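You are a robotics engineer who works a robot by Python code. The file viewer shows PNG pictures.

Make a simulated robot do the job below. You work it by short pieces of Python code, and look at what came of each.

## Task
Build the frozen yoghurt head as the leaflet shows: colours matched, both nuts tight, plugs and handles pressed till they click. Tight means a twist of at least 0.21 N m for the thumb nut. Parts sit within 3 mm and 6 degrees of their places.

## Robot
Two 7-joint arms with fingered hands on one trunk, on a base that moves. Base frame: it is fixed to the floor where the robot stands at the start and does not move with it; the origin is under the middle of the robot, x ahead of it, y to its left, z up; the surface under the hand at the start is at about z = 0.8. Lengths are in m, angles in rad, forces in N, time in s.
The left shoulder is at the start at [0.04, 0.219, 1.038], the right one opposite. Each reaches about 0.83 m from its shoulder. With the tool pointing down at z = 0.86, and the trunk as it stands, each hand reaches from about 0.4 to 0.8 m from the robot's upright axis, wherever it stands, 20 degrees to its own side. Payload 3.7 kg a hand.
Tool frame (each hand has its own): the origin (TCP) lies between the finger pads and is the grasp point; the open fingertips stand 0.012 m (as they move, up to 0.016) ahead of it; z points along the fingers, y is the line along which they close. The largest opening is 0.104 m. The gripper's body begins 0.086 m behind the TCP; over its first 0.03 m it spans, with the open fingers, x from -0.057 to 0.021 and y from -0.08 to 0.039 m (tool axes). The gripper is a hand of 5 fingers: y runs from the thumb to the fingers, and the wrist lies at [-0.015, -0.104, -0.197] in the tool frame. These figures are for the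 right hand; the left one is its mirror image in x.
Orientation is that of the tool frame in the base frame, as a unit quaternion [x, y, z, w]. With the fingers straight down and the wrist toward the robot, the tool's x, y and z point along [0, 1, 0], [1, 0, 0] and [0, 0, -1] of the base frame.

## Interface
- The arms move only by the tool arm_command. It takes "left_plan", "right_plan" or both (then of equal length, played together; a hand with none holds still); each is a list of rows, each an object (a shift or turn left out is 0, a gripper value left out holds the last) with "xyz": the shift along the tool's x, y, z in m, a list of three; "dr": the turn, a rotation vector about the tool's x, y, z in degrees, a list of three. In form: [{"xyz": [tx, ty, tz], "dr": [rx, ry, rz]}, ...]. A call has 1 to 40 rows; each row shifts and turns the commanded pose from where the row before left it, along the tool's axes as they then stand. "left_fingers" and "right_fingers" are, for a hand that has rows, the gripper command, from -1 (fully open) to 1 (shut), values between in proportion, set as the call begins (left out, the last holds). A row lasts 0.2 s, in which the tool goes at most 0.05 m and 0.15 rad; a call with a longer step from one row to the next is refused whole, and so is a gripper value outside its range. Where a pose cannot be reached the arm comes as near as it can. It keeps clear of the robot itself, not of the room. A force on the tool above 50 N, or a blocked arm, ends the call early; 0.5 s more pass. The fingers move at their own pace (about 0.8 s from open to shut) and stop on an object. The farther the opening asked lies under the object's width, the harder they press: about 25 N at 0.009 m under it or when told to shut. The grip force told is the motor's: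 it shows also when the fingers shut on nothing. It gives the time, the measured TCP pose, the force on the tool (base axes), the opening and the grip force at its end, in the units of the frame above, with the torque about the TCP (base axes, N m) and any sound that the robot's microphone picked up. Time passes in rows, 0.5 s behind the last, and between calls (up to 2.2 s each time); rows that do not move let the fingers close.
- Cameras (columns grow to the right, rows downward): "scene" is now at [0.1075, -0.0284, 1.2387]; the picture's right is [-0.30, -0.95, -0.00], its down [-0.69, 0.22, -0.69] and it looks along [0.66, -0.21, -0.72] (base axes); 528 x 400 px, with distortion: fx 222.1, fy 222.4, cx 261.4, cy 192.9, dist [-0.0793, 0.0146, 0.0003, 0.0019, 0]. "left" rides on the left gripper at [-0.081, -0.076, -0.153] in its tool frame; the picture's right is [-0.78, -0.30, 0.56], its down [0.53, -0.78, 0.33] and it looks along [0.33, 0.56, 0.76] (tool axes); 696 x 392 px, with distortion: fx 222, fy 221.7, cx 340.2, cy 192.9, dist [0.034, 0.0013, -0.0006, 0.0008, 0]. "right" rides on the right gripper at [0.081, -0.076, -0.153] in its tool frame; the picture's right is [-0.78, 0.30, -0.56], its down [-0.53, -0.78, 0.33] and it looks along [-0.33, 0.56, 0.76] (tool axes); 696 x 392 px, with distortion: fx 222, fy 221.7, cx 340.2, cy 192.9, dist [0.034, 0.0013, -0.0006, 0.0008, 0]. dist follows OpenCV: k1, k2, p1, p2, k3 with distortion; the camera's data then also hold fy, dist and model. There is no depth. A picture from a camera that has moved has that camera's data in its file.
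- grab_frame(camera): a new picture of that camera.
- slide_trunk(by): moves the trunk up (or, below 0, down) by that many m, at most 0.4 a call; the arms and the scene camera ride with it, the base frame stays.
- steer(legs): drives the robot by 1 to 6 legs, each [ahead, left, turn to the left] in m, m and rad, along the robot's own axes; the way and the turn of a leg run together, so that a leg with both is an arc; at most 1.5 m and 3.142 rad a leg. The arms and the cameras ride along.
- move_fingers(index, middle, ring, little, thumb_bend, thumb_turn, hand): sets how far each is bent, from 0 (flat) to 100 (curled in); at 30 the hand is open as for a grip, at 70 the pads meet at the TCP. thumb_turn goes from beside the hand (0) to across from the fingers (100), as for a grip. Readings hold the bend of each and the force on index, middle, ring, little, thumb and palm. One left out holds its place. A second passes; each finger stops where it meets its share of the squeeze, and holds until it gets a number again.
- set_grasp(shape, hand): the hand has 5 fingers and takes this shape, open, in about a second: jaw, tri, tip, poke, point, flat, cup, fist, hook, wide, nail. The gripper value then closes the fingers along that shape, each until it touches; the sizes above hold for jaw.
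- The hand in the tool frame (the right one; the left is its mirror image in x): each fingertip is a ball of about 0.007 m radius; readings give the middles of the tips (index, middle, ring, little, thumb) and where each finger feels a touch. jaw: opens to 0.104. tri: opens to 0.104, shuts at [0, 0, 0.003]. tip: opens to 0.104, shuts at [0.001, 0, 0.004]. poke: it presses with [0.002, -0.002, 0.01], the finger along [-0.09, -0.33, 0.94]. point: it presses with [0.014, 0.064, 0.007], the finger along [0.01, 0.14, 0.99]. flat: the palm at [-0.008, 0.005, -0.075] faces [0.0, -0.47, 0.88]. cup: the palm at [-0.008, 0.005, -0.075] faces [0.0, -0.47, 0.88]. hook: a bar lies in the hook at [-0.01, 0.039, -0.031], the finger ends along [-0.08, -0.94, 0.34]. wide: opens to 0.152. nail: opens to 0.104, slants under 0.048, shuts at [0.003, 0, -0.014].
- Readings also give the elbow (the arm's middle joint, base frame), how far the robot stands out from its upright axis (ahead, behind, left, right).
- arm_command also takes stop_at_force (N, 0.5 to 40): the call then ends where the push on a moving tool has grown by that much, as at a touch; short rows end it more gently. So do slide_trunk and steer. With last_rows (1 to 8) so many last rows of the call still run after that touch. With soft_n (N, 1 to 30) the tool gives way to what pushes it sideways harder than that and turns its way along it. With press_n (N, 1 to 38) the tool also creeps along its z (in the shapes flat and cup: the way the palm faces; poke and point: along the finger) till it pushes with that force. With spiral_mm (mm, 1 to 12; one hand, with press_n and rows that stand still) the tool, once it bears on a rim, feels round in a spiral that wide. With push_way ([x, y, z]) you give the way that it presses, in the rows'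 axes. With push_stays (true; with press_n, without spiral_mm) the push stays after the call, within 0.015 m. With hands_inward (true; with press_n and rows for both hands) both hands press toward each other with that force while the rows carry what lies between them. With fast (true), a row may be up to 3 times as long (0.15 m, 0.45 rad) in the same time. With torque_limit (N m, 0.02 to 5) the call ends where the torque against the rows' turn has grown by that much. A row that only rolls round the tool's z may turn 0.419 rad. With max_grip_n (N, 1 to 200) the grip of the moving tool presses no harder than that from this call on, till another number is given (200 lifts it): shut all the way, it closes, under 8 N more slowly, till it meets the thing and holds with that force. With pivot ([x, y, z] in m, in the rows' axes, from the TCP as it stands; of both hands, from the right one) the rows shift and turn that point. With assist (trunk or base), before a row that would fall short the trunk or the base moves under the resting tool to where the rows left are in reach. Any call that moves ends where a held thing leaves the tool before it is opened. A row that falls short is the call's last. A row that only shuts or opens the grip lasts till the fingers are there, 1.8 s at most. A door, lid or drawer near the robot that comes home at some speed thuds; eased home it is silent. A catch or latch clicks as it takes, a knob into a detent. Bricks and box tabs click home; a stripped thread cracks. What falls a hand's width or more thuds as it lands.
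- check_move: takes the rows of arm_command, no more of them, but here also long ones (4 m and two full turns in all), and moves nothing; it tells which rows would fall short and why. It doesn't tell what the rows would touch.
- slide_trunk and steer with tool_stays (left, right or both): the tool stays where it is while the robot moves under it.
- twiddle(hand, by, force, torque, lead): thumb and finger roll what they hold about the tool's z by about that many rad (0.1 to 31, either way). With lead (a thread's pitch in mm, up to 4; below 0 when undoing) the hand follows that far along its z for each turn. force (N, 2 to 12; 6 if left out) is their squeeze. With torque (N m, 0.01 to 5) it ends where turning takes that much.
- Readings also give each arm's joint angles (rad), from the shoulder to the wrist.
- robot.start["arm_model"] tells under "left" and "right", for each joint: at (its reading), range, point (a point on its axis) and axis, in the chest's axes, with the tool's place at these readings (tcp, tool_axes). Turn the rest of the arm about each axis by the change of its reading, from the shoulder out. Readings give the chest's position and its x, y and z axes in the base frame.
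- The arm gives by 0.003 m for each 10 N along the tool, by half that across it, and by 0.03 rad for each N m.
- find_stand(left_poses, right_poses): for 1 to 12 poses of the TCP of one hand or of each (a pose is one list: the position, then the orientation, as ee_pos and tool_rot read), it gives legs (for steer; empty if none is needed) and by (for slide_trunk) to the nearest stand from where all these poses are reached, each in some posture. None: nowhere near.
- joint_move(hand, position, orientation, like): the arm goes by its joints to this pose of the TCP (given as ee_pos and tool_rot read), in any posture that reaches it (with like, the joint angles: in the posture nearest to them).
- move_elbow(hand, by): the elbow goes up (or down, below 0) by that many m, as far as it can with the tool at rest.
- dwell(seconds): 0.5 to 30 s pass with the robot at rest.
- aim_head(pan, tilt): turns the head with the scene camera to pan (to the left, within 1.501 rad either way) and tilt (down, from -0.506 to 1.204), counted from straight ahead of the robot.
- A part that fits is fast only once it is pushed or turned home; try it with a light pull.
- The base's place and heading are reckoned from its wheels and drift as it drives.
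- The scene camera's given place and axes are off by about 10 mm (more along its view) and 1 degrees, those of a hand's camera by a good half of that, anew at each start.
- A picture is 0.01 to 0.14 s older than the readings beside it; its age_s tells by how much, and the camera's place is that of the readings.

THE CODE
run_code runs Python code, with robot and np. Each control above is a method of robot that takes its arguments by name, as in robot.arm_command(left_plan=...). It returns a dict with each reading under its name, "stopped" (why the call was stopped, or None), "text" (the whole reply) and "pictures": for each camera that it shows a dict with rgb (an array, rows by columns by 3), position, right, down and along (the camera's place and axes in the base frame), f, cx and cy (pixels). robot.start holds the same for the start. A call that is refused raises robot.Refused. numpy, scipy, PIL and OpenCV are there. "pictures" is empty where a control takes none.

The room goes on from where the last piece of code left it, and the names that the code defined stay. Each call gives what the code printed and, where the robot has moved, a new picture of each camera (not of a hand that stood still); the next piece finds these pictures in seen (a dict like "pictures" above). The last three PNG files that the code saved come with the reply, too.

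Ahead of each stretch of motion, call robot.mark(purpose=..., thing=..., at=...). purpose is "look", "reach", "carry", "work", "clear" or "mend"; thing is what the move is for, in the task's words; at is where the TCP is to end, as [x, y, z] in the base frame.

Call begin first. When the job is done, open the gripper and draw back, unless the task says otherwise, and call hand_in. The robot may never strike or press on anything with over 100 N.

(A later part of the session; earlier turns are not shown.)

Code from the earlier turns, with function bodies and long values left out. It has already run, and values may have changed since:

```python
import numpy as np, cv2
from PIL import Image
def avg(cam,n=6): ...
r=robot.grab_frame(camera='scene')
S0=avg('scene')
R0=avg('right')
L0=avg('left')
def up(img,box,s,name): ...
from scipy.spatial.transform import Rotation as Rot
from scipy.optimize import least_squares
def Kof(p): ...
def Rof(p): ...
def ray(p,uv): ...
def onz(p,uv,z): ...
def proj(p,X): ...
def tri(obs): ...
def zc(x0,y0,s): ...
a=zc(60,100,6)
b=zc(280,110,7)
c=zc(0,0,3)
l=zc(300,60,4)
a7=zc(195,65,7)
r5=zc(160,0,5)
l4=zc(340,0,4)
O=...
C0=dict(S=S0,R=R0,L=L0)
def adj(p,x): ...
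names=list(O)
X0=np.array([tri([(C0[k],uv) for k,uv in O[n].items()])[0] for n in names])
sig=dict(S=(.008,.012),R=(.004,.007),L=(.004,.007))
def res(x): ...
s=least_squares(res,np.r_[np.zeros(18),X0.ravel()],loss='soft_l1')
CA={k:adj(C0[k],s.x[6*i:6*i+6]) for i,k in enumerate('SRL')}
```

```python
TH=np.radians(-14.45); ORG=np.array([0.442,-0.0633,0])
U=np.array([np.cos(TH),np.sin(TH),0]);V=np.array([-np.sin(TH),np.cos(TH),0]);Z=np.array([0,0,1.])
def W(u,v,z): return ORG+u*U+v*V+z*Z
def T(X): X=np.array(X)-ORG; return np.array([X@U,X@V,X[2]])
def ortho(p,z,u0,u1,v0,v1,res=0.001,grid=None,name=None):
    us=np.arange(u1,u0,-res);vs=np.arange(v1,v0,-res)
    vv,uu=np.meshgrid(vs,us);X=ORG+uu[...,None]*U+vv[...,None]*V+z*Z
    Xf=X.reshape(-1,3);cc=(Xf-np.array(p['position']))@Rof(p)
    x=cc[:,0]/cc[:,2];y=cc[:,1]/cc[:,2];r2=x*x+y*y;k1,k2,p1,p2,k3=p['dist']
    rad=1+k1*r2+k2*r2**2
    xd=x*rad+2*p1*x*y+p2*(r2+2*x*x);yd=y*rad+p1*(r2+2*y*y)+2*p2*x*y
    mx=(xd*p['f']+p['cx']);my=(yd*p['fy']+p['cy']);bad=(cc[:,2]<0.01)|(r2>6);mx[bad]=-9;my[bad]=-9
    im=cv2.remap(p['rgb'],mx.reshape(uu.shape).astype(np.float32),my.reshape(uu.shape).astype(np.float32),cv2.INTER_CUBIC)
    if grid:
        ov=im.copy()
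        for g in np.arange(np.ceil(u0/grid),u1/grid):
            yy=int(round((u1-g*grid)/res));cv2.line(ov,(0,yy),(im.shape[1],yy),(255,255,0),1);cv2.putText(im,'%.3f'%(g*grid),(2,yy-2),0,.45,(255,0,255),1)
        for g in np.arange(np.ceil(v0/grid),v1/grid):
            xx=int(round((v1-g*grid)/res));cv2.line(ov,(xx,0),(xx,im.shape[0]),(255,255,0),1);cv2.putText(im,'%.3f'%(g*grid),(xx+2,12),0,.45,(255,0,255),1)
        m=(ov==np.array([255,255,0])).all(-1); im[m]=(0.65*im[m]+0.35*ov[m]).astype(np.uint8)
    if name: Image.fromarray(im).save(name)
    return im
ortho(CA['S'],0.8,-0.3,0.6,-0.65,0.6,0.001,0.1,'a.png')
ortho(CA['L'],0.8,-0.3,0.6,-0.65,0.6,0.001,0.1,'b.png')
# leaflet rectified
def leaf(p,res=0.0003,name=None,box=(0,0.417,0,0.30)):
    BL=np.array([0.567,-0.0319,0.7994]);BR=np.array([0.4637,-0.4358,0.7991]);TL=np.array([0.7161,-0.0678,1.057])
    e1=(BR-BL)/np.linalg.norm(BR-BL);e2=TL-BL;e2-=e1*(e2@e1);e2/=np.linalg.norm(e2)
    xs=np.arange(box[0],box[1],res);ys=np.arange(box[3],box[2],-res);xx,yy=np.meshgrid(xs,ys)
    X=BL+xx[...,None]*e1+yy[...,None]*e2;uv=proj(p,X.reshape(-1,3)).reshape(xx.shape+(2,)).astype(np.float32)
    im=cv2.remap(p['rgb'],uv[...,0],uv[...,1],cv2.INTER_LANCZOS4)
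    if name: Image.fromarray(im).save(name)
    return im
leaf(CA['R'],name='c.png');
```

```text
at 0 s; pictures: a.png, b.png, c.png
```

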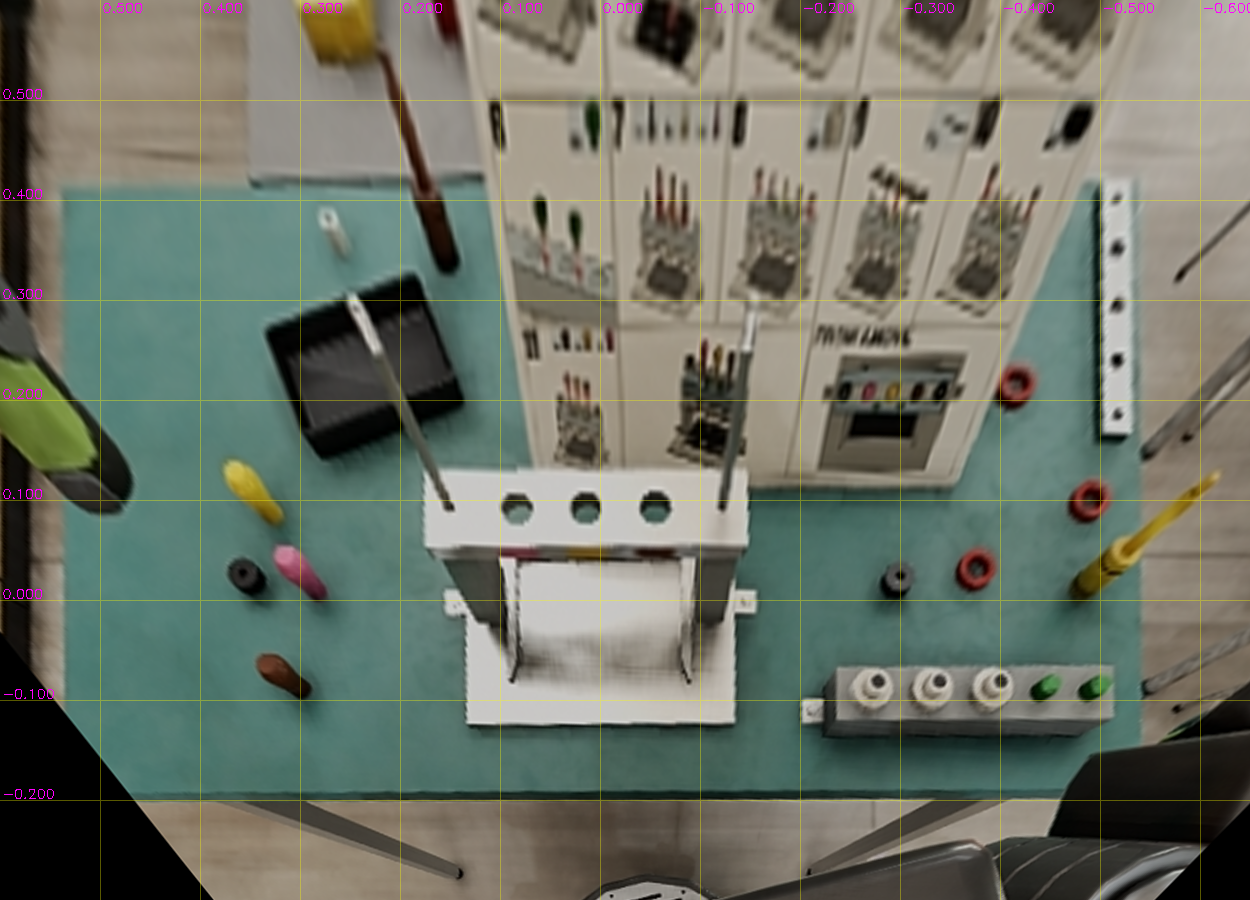

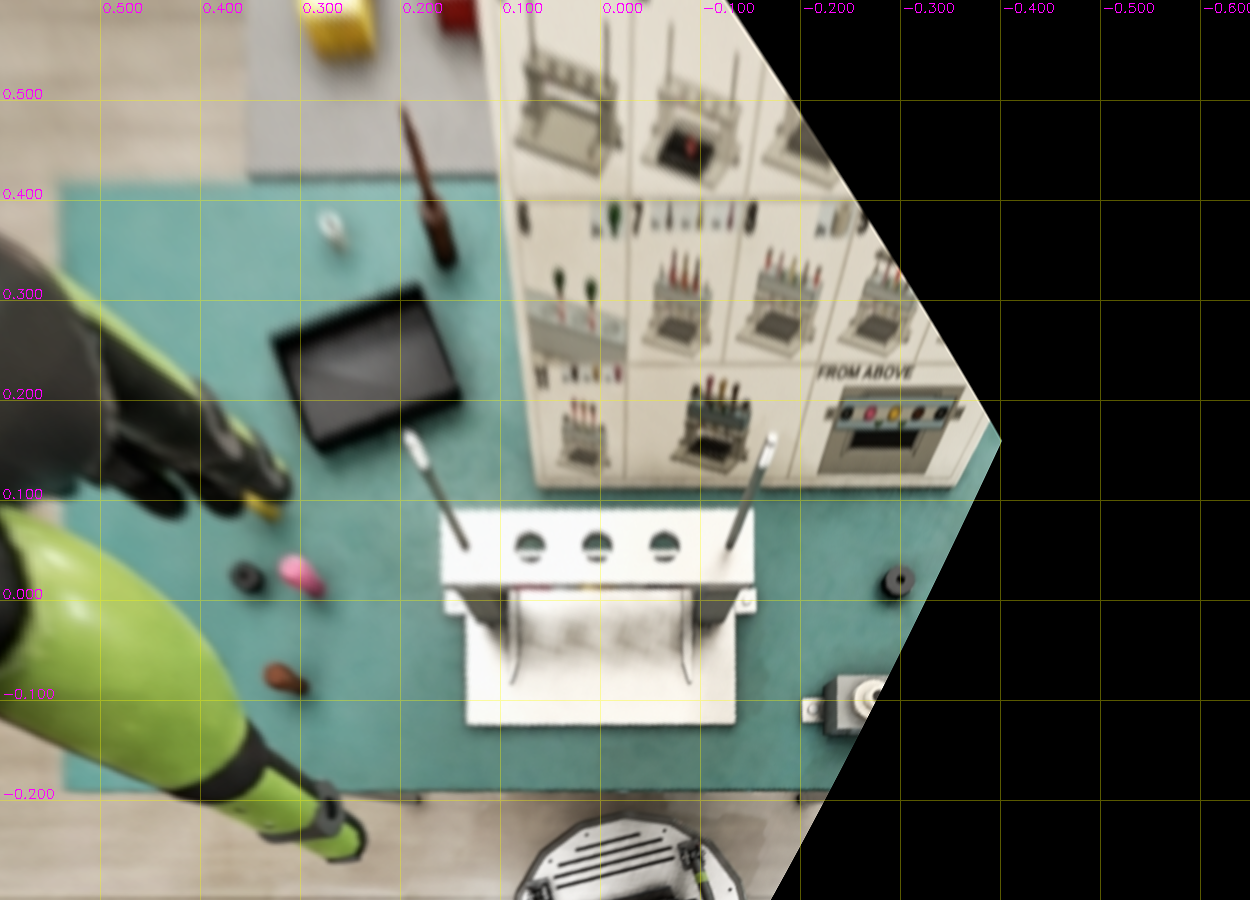

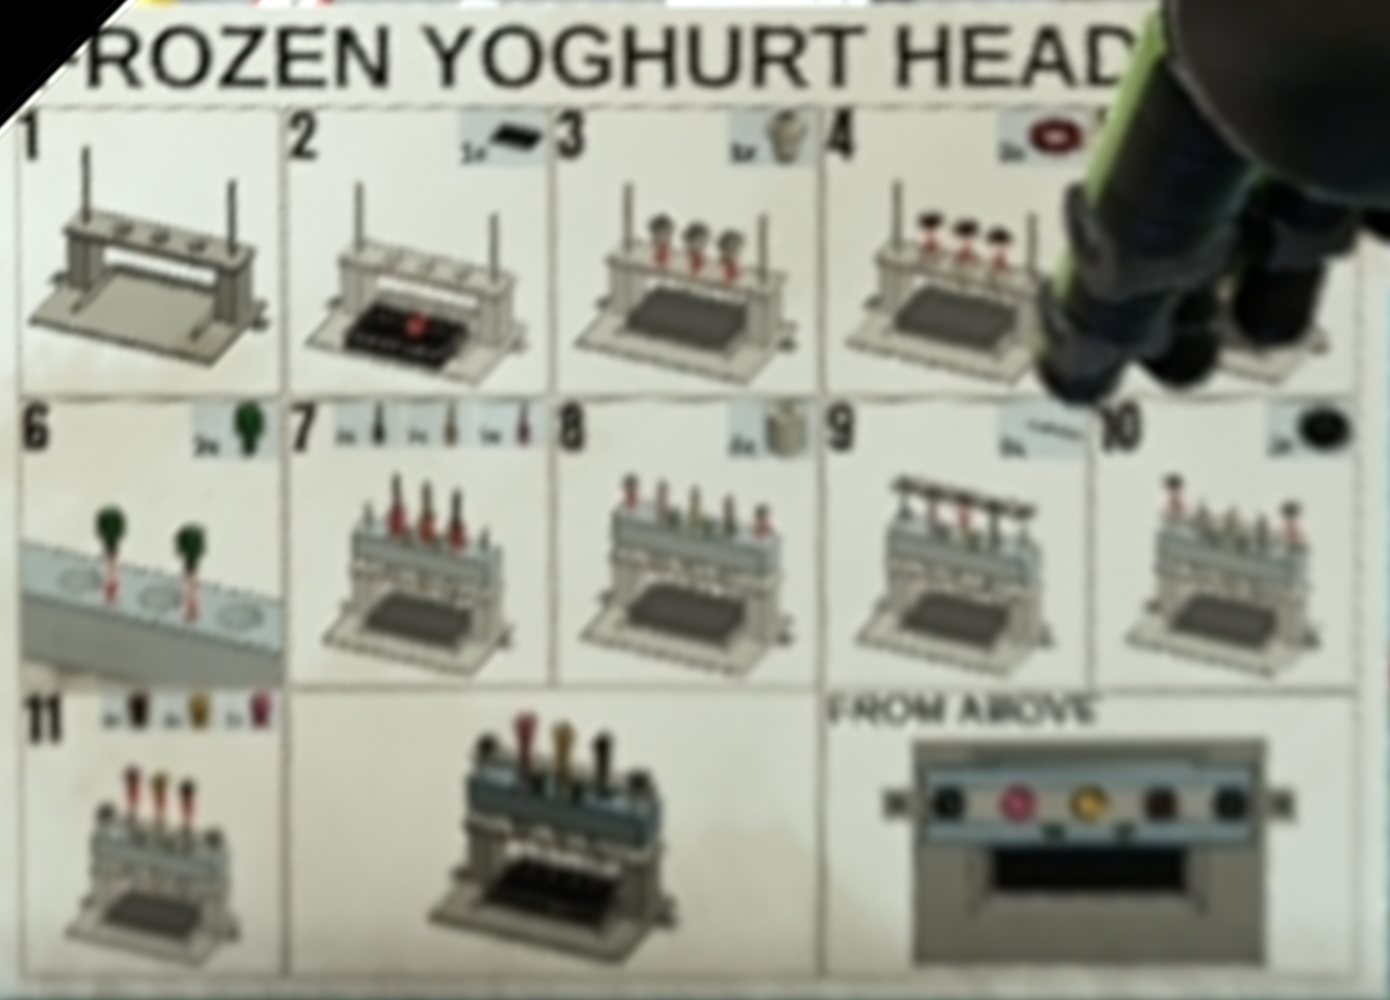

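```python
from scipy.spatial.transform import Slerp
ST=dict(robot.start)
def upd(r):
    for k,v in r.items():
        if k not in('pictures',): ST[k]=v
    return r
def pose(h): return np.array(ST[h+'_ee_pos'],float),Rot.from_quat(ST[h+'_tool_rot'])
R_DOWN=Rot.from_matrix(np.array([[0,1,0],[1,0,0],[0,0,-1.]]).T)
def ori(yaw=0,tilt=0,roll=0):
    # yaw (deg, table frame, + left); tilt (+ : fingers point forward); roll (+ : about hand's forward axis)
    return Rot.from_euler('z',TH+np.radians(yaw))*Rot.from_euler('y',-np.radians(tilt))*Rot.from_euler('x',np.radians(roll))*R_DOWN
def P7(p,R): return [float(x) for x in list(p)+list(R.as_quat())]
def rows_from(p0,R0,seq):
    rows=[]
    for p,R in seq:
        rows.append(dict(xyz=[float(x) for x in R0.inv().apply(p-p0)],dr=[float(x) for x in np.degrees((R0.inv()*R).as_rotvec())]));p0,R0=p,R
    return rows
AM=robot.start['arm_model']
def fk(h,q,chest=None):
    m=AM[h];Rm=np.eye(3);t=np.zeros(3);pts=[]
    for i in range(7):
        ax=np.array(m['axis'][i]);pt=np.array(m['point'][i]);pts.append(Rm@pt+t)
        Ri=Rot.from_rotvec(ax/np.linalg.norm(ax)*(q[i]-m['at'][i])).as_matrix()
        t=Rm@(pt-Ri@pt)+t;Rm=Rm@Ri
    return Rm@np.array(m['tcp'])+t,Rm@np.array(m['tool_axes']).T,pts
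for h in('left','right'):
    _,_,pts=fk(h,AM[h]['at']);print(h,np.linalg.norm(pts[3]-pts[1]),np.linalg.norm(pts[5]-pts[3]))
print(T([0,0,0]))
def fs(h,poses):
    r=robot.find_stand(**{h+'_poses':[P7(p,R) for p,R in poses]});return r['text']
print('tray pick',fs('left',[(W(.178,.213,.812),ori(21))]))
for yaw in(0,):
  for u in(-.17,-.13,-.09): print('tray put',u,fs('left',[(W(u,0,.816),ori(yaw))]))
for yaw in (0,-30,30):
  print('noz',yaw,fs('right',[(W(-.107,-.25,.84),ori(yaw))]))
  print('plug',yaw,fs('right',[(W(-.107,-.465,.84),ori(yaw))]))
  print('hole',yaw,fs('right',[(W(0,.055,.91),ori(yaw)),(W(0,.055,1.1),ori(yaw)),(W(0,-.055,.91),ori(yaw)),(W(0,-.055,1.1),ori(yaw))]))
```

```text
left 0.31783670335566977 0.2935132194637918
right 0.3178051604363907 0.29348367927365226
[-0.4438 -0.049   0.    ]
tray pick legs: [[0.075, 0.0, 0.0]]
by: 0.0
tray put -0.17 legs: []
by: 0.0
tray put -0.13 legs: []
by: 0.0
tray put -0.09 legs: []
by: 0.0
noz 0 legs: []
by: -0.2
plug 0 legs: []
by: 0.0
hole 0 legs: []
by: 0.0
noz -30 legs: []
by: -0.2
plug -30 legs: []
by: 0.0
hole -30 legs: []
by: 0.0
noz 30 legs: [[-0.075, 0.0, 0.0]]
by: 0.0
plug 30 legs: []
by: 0.0
hole 30 legs: []
by: 0.0
at 0 s; pictures: scene
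```

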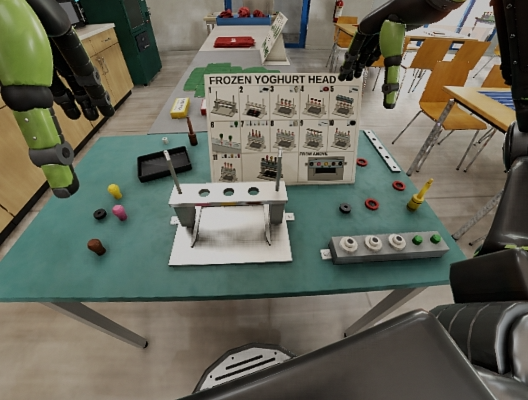

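```python
def chest():
    return np.array(ST['chest position'],float),np.array(ST['chest axes'],float).T
def ik(h,p,R,q0=None,ch=None,w=0.02):
    c,Rc=ch if ch else chest();pc=Rc.T@(p-c);Rt=Rc.T@R.as_matrix()
    q0=np.array(q0 if q0 is not None else ST[h+'_joint angles'],float);rg=np.array(AM[h]['range'])
    q0=np.clip(q0,rg[:,0]+1e-3,rg[:,1]-1e-3)
    def f(q):
        t,Rm,_=fk(h,q);return np.r_[(t-pc)*10,Rot.from_matrix(Rm@Rt.T).as_rotvec()*2,(q-q0)*w*0.1]
    s=least_squares(f,q0,bounds=(rg[:,0],rg[:,1]));t,Rm,pts=fk(h,s.x)
    return s.x,np.linalg.norm(t-pc),[Rc@x+c for x in pts]
for h in('left','right'):
    q=np.array(AM[h]['at']);q[3]=0.035;_,_,pts=fk(h,q);print(np.linalg.norm(pts[5]-pts[1]))
q,e,pts=ik('left',W(.178,.213,.812),ori(21));print(q,e,T(pts[3]),T(pts[5]),T(pts[1]))
def chk(h,way):
    p0,R0=pose(h);r=robot.check_move(**{h+'_plan':rows_from(p0,R0,way)});return r['text']
print(chk('left',[(W(.15,.2,.95),ori(21)),(W(.178,.213,.812),ori(21))]))
print(chk('left',[(W(.15,.2,.95),ori(21)),(W(.178,.213,.812),ori(21)),(W(.1,.24,.9),ori(15)),(W(-.17,.2,.9),ori(0)),(W(-.17,0,.85),ori(0)),(W(-.15,0,.816),ori(0)),(W(-.09,0,.816),ori(0)),(W(-.07,0,.816),ori(0,20))]))
print(chk('right',[(W(-.107,-.25,.95),ori(0)),(W(-.107,-.25,.84),ori(0)),(W(-.107,-.25,.95),ori(0)),(W(-.1,-.1,1.05),ori(0)),(W(0,.055,1.0),ori(0)),(W(0,.055,.91),ori(0))]))
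```

```text
0.6106460520576377
0.6105781778270536
[ 1.5907  0.3157 -1.7124  1.1313  1.0774 -1.1027  1.0943] 3.692496560123809e-07 [-0.1824  0.3267  1.0412] [0.0752 0.1896 1.0093] [-0.4604  0.1728  1.0379]
every row is in reach
left fingertips at the last pose, as now bent (base frame): [[0.726, 0.099, 0.809], [0.725, 0.116, 0.808], [0.724, 0.133, 0.812], [0.719, 0.148, 0.831], [0.609, 0.092, 0.81]]
left hand would fall short: row 4, 5, 6 (row 4: joint 4 at its end (1 is at the shoulder); short by 0.031 m and 0.035 rad; another posture of the arm reaches the last pose; with assist the robot looks for a place from which the rows are in reach)
left fingertips at the last pose, as now bent (base frame): [[0.426, -0.065, 0.834], [0.432, -0.049, 0.833], [0.436, -0.032, 0.837], [0.43, -0.016, 0.854], [0.321, -0.032, 0.795]]
right hand would fall short: row 1, 2, 3, 4 (row 1: joint 4 at its end (1 is at the shoulder); short by 0.051 m and 0.07 rad; another posture of the arm reaches the last pose; with assist the robot looks for a place from which the rows are in reach)
right fingertips at the last pose, as now bent (base frame): [[0.513, -0.018, 0.908], [0.509, -0.035, 0.907], [0.505, -0.051, 0.911], [0.499, -0.065, 0.93], [0.398, 0.005, 0.909]]
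at 0 s; pictures: scene
```

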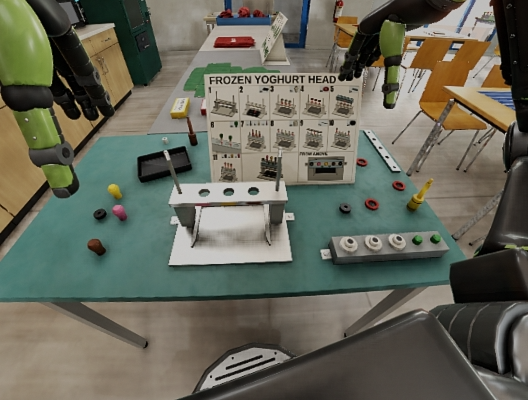

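```python
def crop(p,box,s,name=None,gam=1.0,marks=None,lines=None,ticks=True):
    x0,y0,x1,y1=[int(v) for v in box];H,Wd=p['rgb'].shape[:2];x0=max(x0,0);y0=max(y0,0);x1=min(x1,Wd);y1=min(y1,H)
    im=cv2.resize(p['rgb'][y0:y1,x0:x1],None,fx=s,fy=s,interpolation=cv2.INTER_CUBIC)
    if gam!=1: im=(255*(im/255.)**gam).astype(np.uint8)
    im=np.ascontiguousarray(im)
    f=lambda uv:(int(round(((uv[0]-x0+.5)*s-.5)*16)),int(round(((uv[1]-y0+.5)*s-.5)*16)))
    if marks is not None:
        for X in marks: cv2.circle(im,f(proj(p,X)),3*16,(255,0,0),1,cv2.LINE_AA,4)
    if lines is not None:
        for Ln in lines:
            uv=proj(p,Ln)
            for i in range(len(uv)-1): cv2.line(im,f(uv[i]),f(uv[i+1]),(255,0,255),1,cv2.LINE_AA,4)
    if ticks:
        st=10 if s>=5 else 20 if s>=3 else 50
        for x in range((x0//st+1)*st,x1,st):
            X=int((x-x0+.5)*s);cv2.line(im,(X,0),(X,6),(255,255,0),1);cv2.putText(im,str(x),(X-12,18),0,.4,(255,255,0),1)
        for y in range((y0//st+1)*st,y1,st):
            Y=int((y-y0+.5)*s);cv2.line(im,(0,Y),(6,Y),(255,255,0),1);cv2.putText(im,str(y),(8,Y+4),0,.4,(255,255,0),1)
    if name: Image.fromarray(im).save(name);print(name,'origin',x0,y0,'scale',s)
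    return im
def seg(A,B,n=12): return np.linspace(A,B,n)
def box_lines(cu,cv,yaw,du,dv,z0,z1):
    c,s_=np.cos(np.radians(yaw)),np.sin(np.radians(yaw));L=[]
    cs=[(cu+c*a-s_*b,cv+s_*a+c*b) for a,b in((-du/2,dv/2),(-du/2,-dv/2),(du/2,-dv/2),(du/2,dv/2))]
    for i in range(4):
        j=(i+1)%4
        L+=[seg(W(*cs[i],z1),W(*cs[j],z1)),seg(W(*cs[i],z0),W(*cs[j],z0)),seg(W(*cs[i],z0),W(*cs[i],z1))]
    return L
crop(CA['S'],(125,135,205,195),14,'a.png',0.5);crop(CA['R'],(60,0,220,90),8,'b.png',0.5);crop(CA['L'],(315,105,395,180),12,'c.png',0.5);
```

```text
a.png origin 125 135 scale 14
b.png origin 60 0 scale 8
c.png origin 315 105 scale 12
at 0 s; pictures: a.png, b.png, c.png
```

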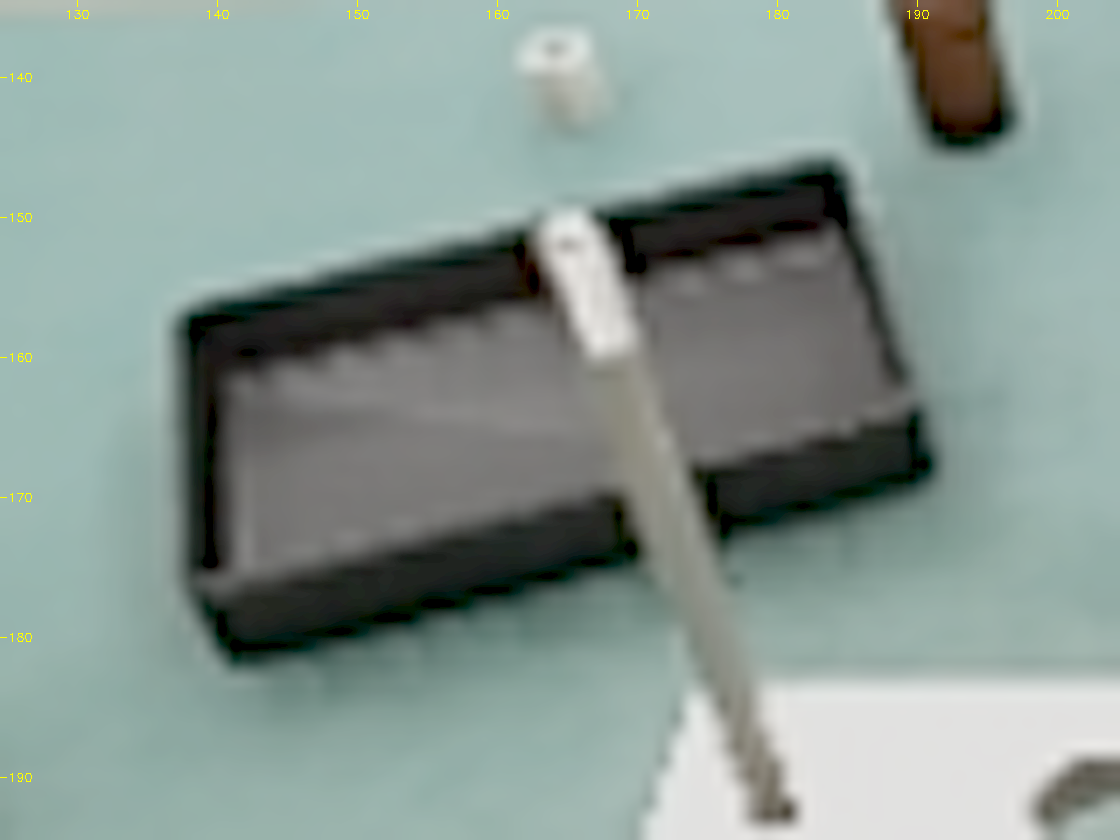

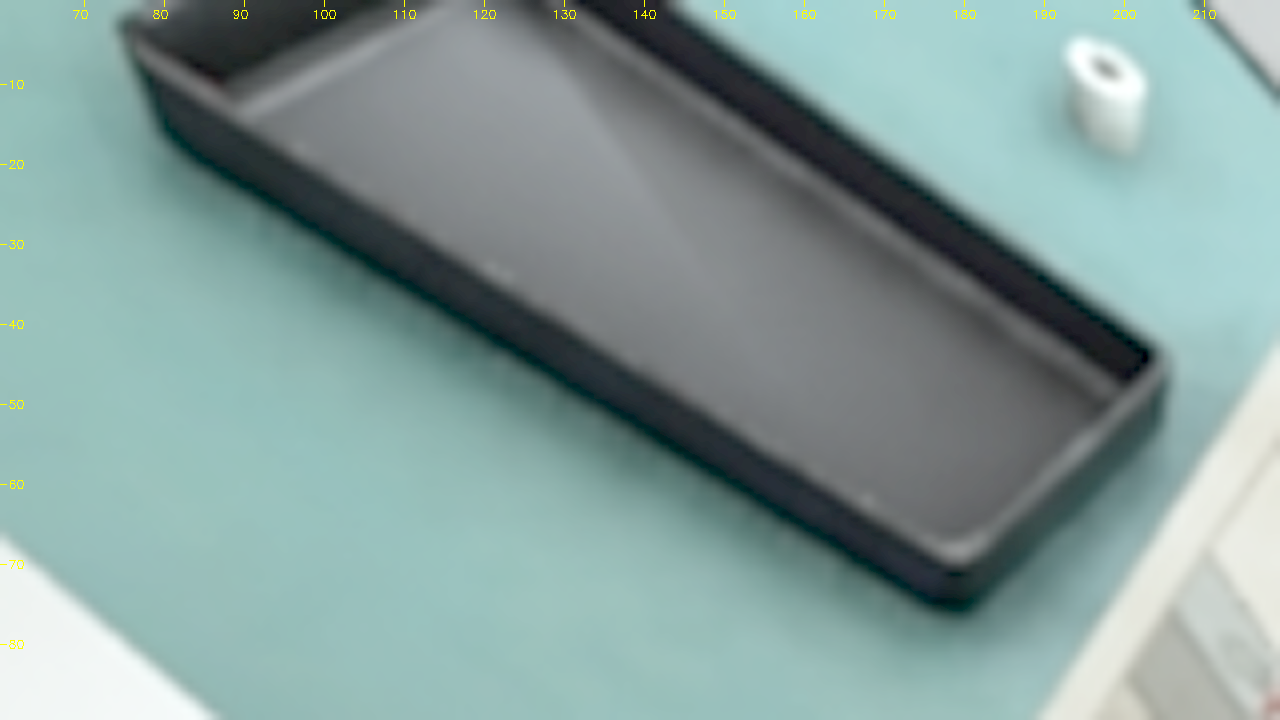

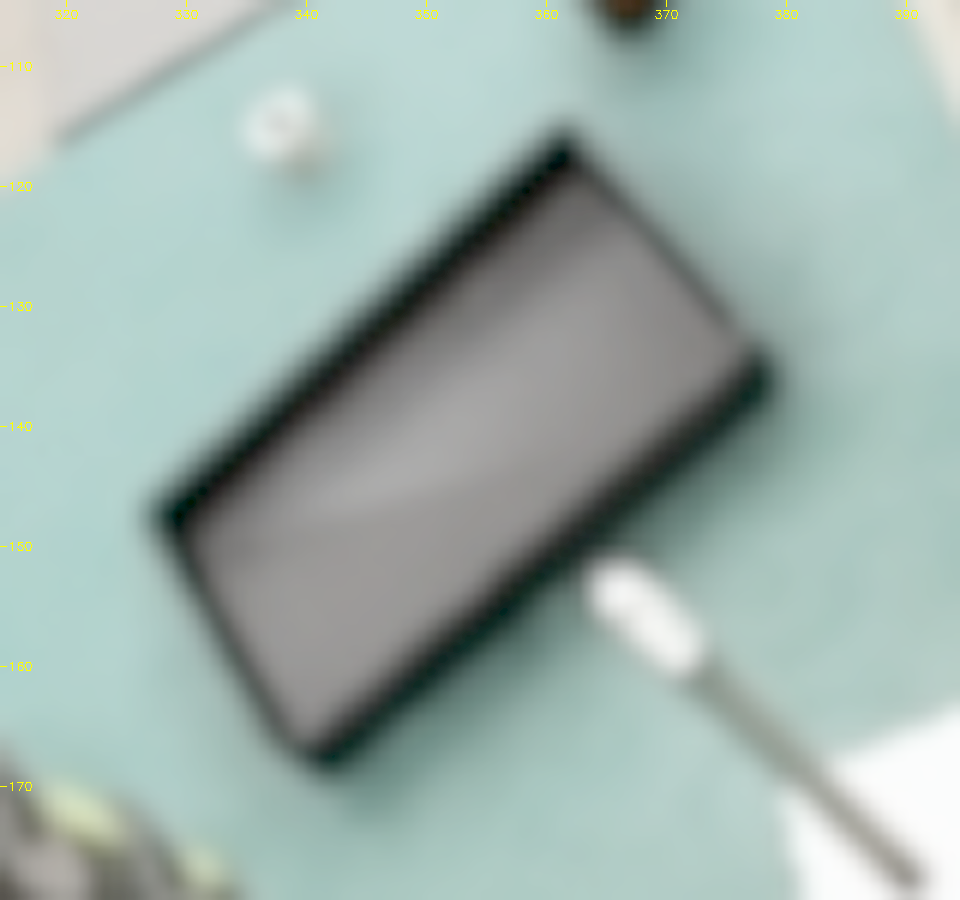

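```python
print(T(tri([(CA['S'],(137.8,175.7)),(CA['R'],(74.5,2.5))])[0]))
print(T(tri([(CA['S'],(190,163.3)),(CA['R'],(179,69.5)),(CA['L'],(378,134))])[0]))
print(T(tri([(CA['S'],(184.5,146)),(CA['R'],(205.5,44.5)),(CA['L'],(362,114.5))])[0]))
print(T(tri([(CA['S'],(136.7,157)),(CA['L'],(326.5,147.5))])[0]))
print(T(tri([(CA['S'],(191.3,168.5)),(CA['R'],(179,76.5))])[0]),T(tri([(CA['S'],(141,182)),(CA['R'],(80.5,17))])[0]))
def path(h,way,vmax=0.04,wmax=0.12,start=None,ease=True,n=None,blend=0.03):
    """smooth rows through waypoints [(p,R)], corners rounded"""
    p0,R0=start if start else pose(h)
    ps=[p0]+[np.array(w[0],float) for w in way];Rs=[R0]+[w[1] for w in way]
    cost=[max(np.linalg.norm(ps[i+1]-ps[i])/vmax,(Rs[i].inv()*Rs[i+1]).magnitude()/wmax,1e-6) for i in range(len(way))]
    s=np.r_[0,np.cumsum(cost)];sl=Slerp(s,Rot.concatenate(Rs));ps=np.array(ps)
    def at(t):
        p=np.array([np.interp(t,s,ps[:,k]) for k in range(3)])
        for i in range(1,len(s)-1):
            li=np.linalg.norm(ps[i]-ps[i-1]);lo=np.linalg.norm(ps[i+1]-ps[i])
            if li<1e-6 or lo<1e-6: continue
            bi=min(blend/li,.5)*cost[i-1];bo=min(blend/lo,.5)*cost[i]
            if s[i]-bi<t<s[i]+bo:
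                A=ps[i]+(ps[i-1]-ps[i])*bi/cost[i-1];B=ps[i]+(ps[i+1]-ps[i])*bo/cost[i];x=(t-s[i]+bi)/(bi+bo)
                p=(1-x)**2*A+2*x*(1-x)*ps[i]+x*x*B
        return p,sl(min(t,s[-1]))
    N=n or max(1,int(np.ceil(s[-1]))+(1 if ease and s[-1]>1.5 else 0))
    wgt=np.ones(N)
    if ease and N>2: wgt[0]=wgt[-1]=.5
    ts=np.cumsum(wgt)/wgt.sum()*s[-1]
    return rows_from(p0,R0,[at(t) for t in ts])
def g_open(w): return float(np.clip(1-2*w/0.104,-1,1))
LOG=[]
def show(r,h=None):
    for hh in([h] if h else['left','right']):
        p,R=pose(hh);print(hh,'T',T(p),'F',r.get(hh+'_force'),'M',r.get(hh+'_moment'),'w',r.get(hh+'_grip_width'),'gf',r.get(hh+'_gripper_force'),'ff',r.get(hh+'_finger forces'))
    ex=[ln for ln in r['text'].split('\n') if not any(ln.startswith(k) for k in('left_','right_','trunk','robot x','stands','chest','head pan'))]
    print('stopped:',r['stopped'],'|',' | '.join(ex))
def cmd(h,rows,g=None,quiet=False,**kw):
    if g is not None: kw[h+'_fingers']=g
    r=upd(robot.arm_command(**{h+'_plan':rows},**kw));LOG.append(r)
    if not quiet: show(r,h)
    return r
def go(h,way,g=None,vmax=0.04,wmax=0.12,blend=0.03,hold=0,**kw):
    return cmd(h,path(h,way,vmax,wmax,blend=blend)+[{}]*hold,g,**kw)
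def mark(purpose,thing,at): robot.mark(purpose=purpose,thing=thing,at=[float(x) for x in at])
SN={}
def snap(name,cam,n=4):
    p=avg(cam,n);p['cam']=cam;p['st']={k:v for k,v in ST.items() if k not in('arm_model','text')};SN[name]=p;return p
for k,cam,p in(('S0','scene',S0),('R0','right',R0),('L0','left',L0)):
    p['cam']=cam;p['st']={k:v for k,v in ST.items() if k not in('arm_model','text')};SN[k]=p
```

```text
[0.1481 0.2831 0.8194]
[0.1983 0.1368 0.8182]
[0.2961 0.173  0.8185]
[0.2378 0.316  0.8224]
[0.2006 0.1378 0.7977] [0.149  0.2835 0.7933]
at 0 s; pictures: none, as the robot has not moved
```

```python
mark('reach','drip tray',W(.173,.210,.815))
r=go('left',[(W(0.03,.20,1.07),ori(17)),(W(.173,.210,.89),ori(19))],g=g_open(0.036),blend=0.06)
print(r['left_fingertips'],r['left_bend'],r['chest position'])
p=snap('L1','left');snap('S1','scene')
crop(p,(0,0,696,392),2,'a.png',lines=box_lines(.22,.226,19,.1,.148,.8,.82));
```

```text
left T [0.173  0.2111 0.8908] F [-0.1, -0.3, -0.4] M [0.01, 0.0, -0.01] w 0.0361 gf 0.0 ff [0.1, 0.1, 0.0, 0.1, 0.1, 0.0]
stopped: None | time: 4.0 | left joints allow a turn about the tool's z of: [1.222, -1.047]
[[-0.0063, 0.0252, 0.0044], [0.0102, 0.0242, 0.0034], [0.0265, 0.0265, 0.0003], [0.0425, 0.027, -0.0124], [0.0005, -0.0258, 0.0025]] [56.0, 56.0, 56.0, 56.0, 56.0, 100.0] [0.0016, -0.0008, 1.0369]
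a.png origin 0 0 scale 2
at 4 s; pictures: scene, left, a.png
```

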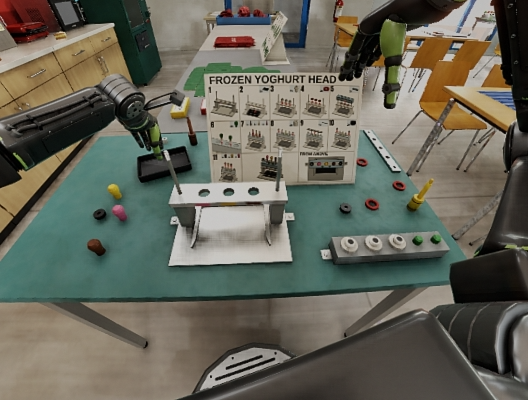

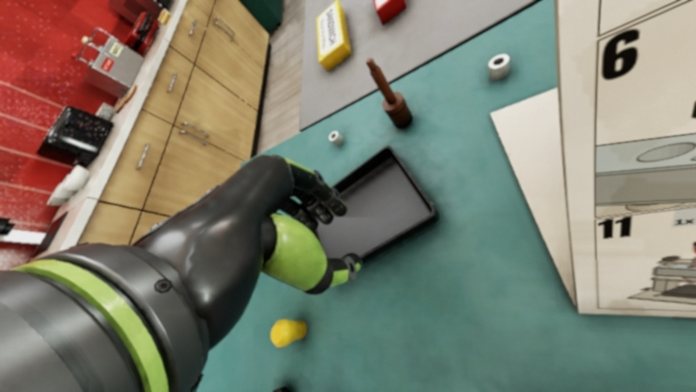

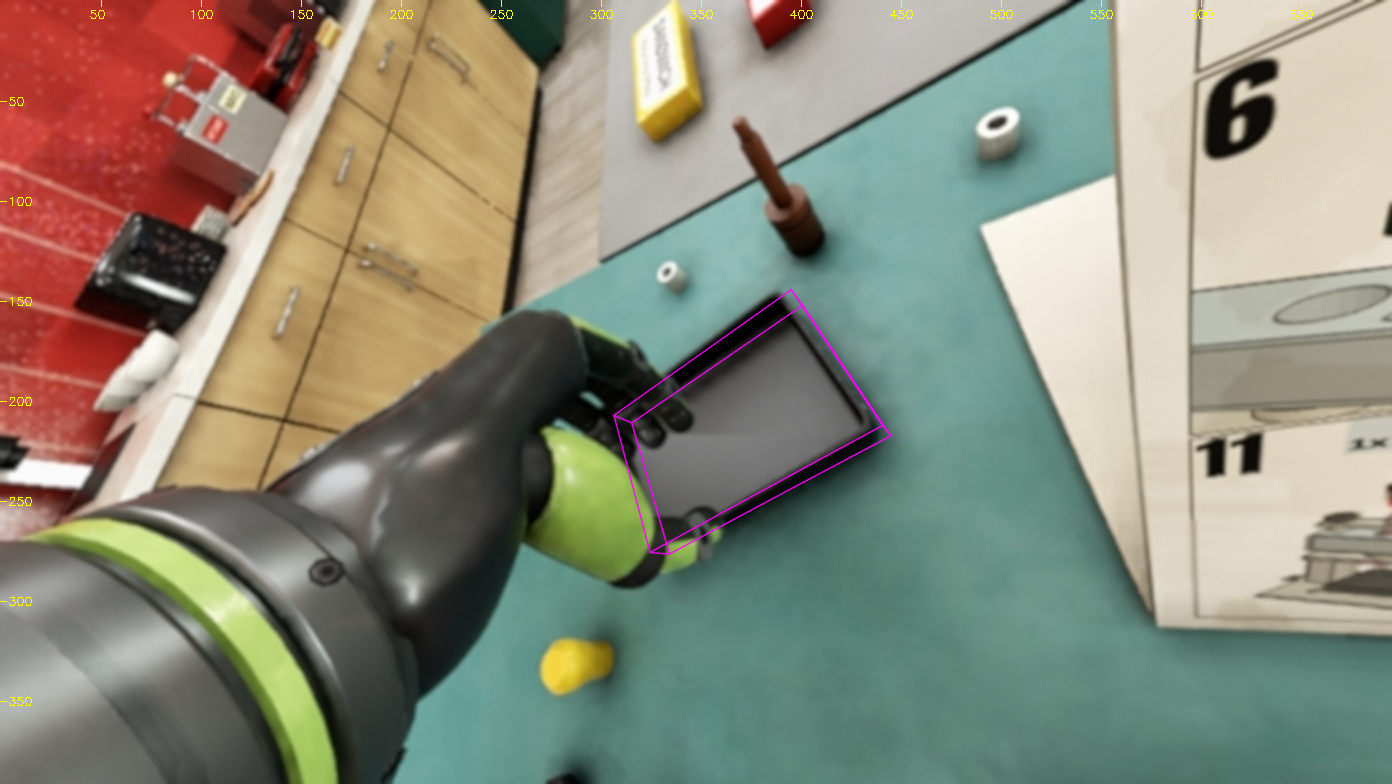

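```python
p=SN['L1']
crop(p,(300,40,530,290),5,'a.png',0.7)
crop(p,(480,130,696,392),4,'b.png')
crop(SN['L0'],(340,0,480,160),7,'c.png');
```

```text
a.png origin 300 40 scale 5
b.png origin 480 130 scale 4
c.png origin 340 0 scale 7
at 4 s; pictures: a.png, b.png, c.png
```

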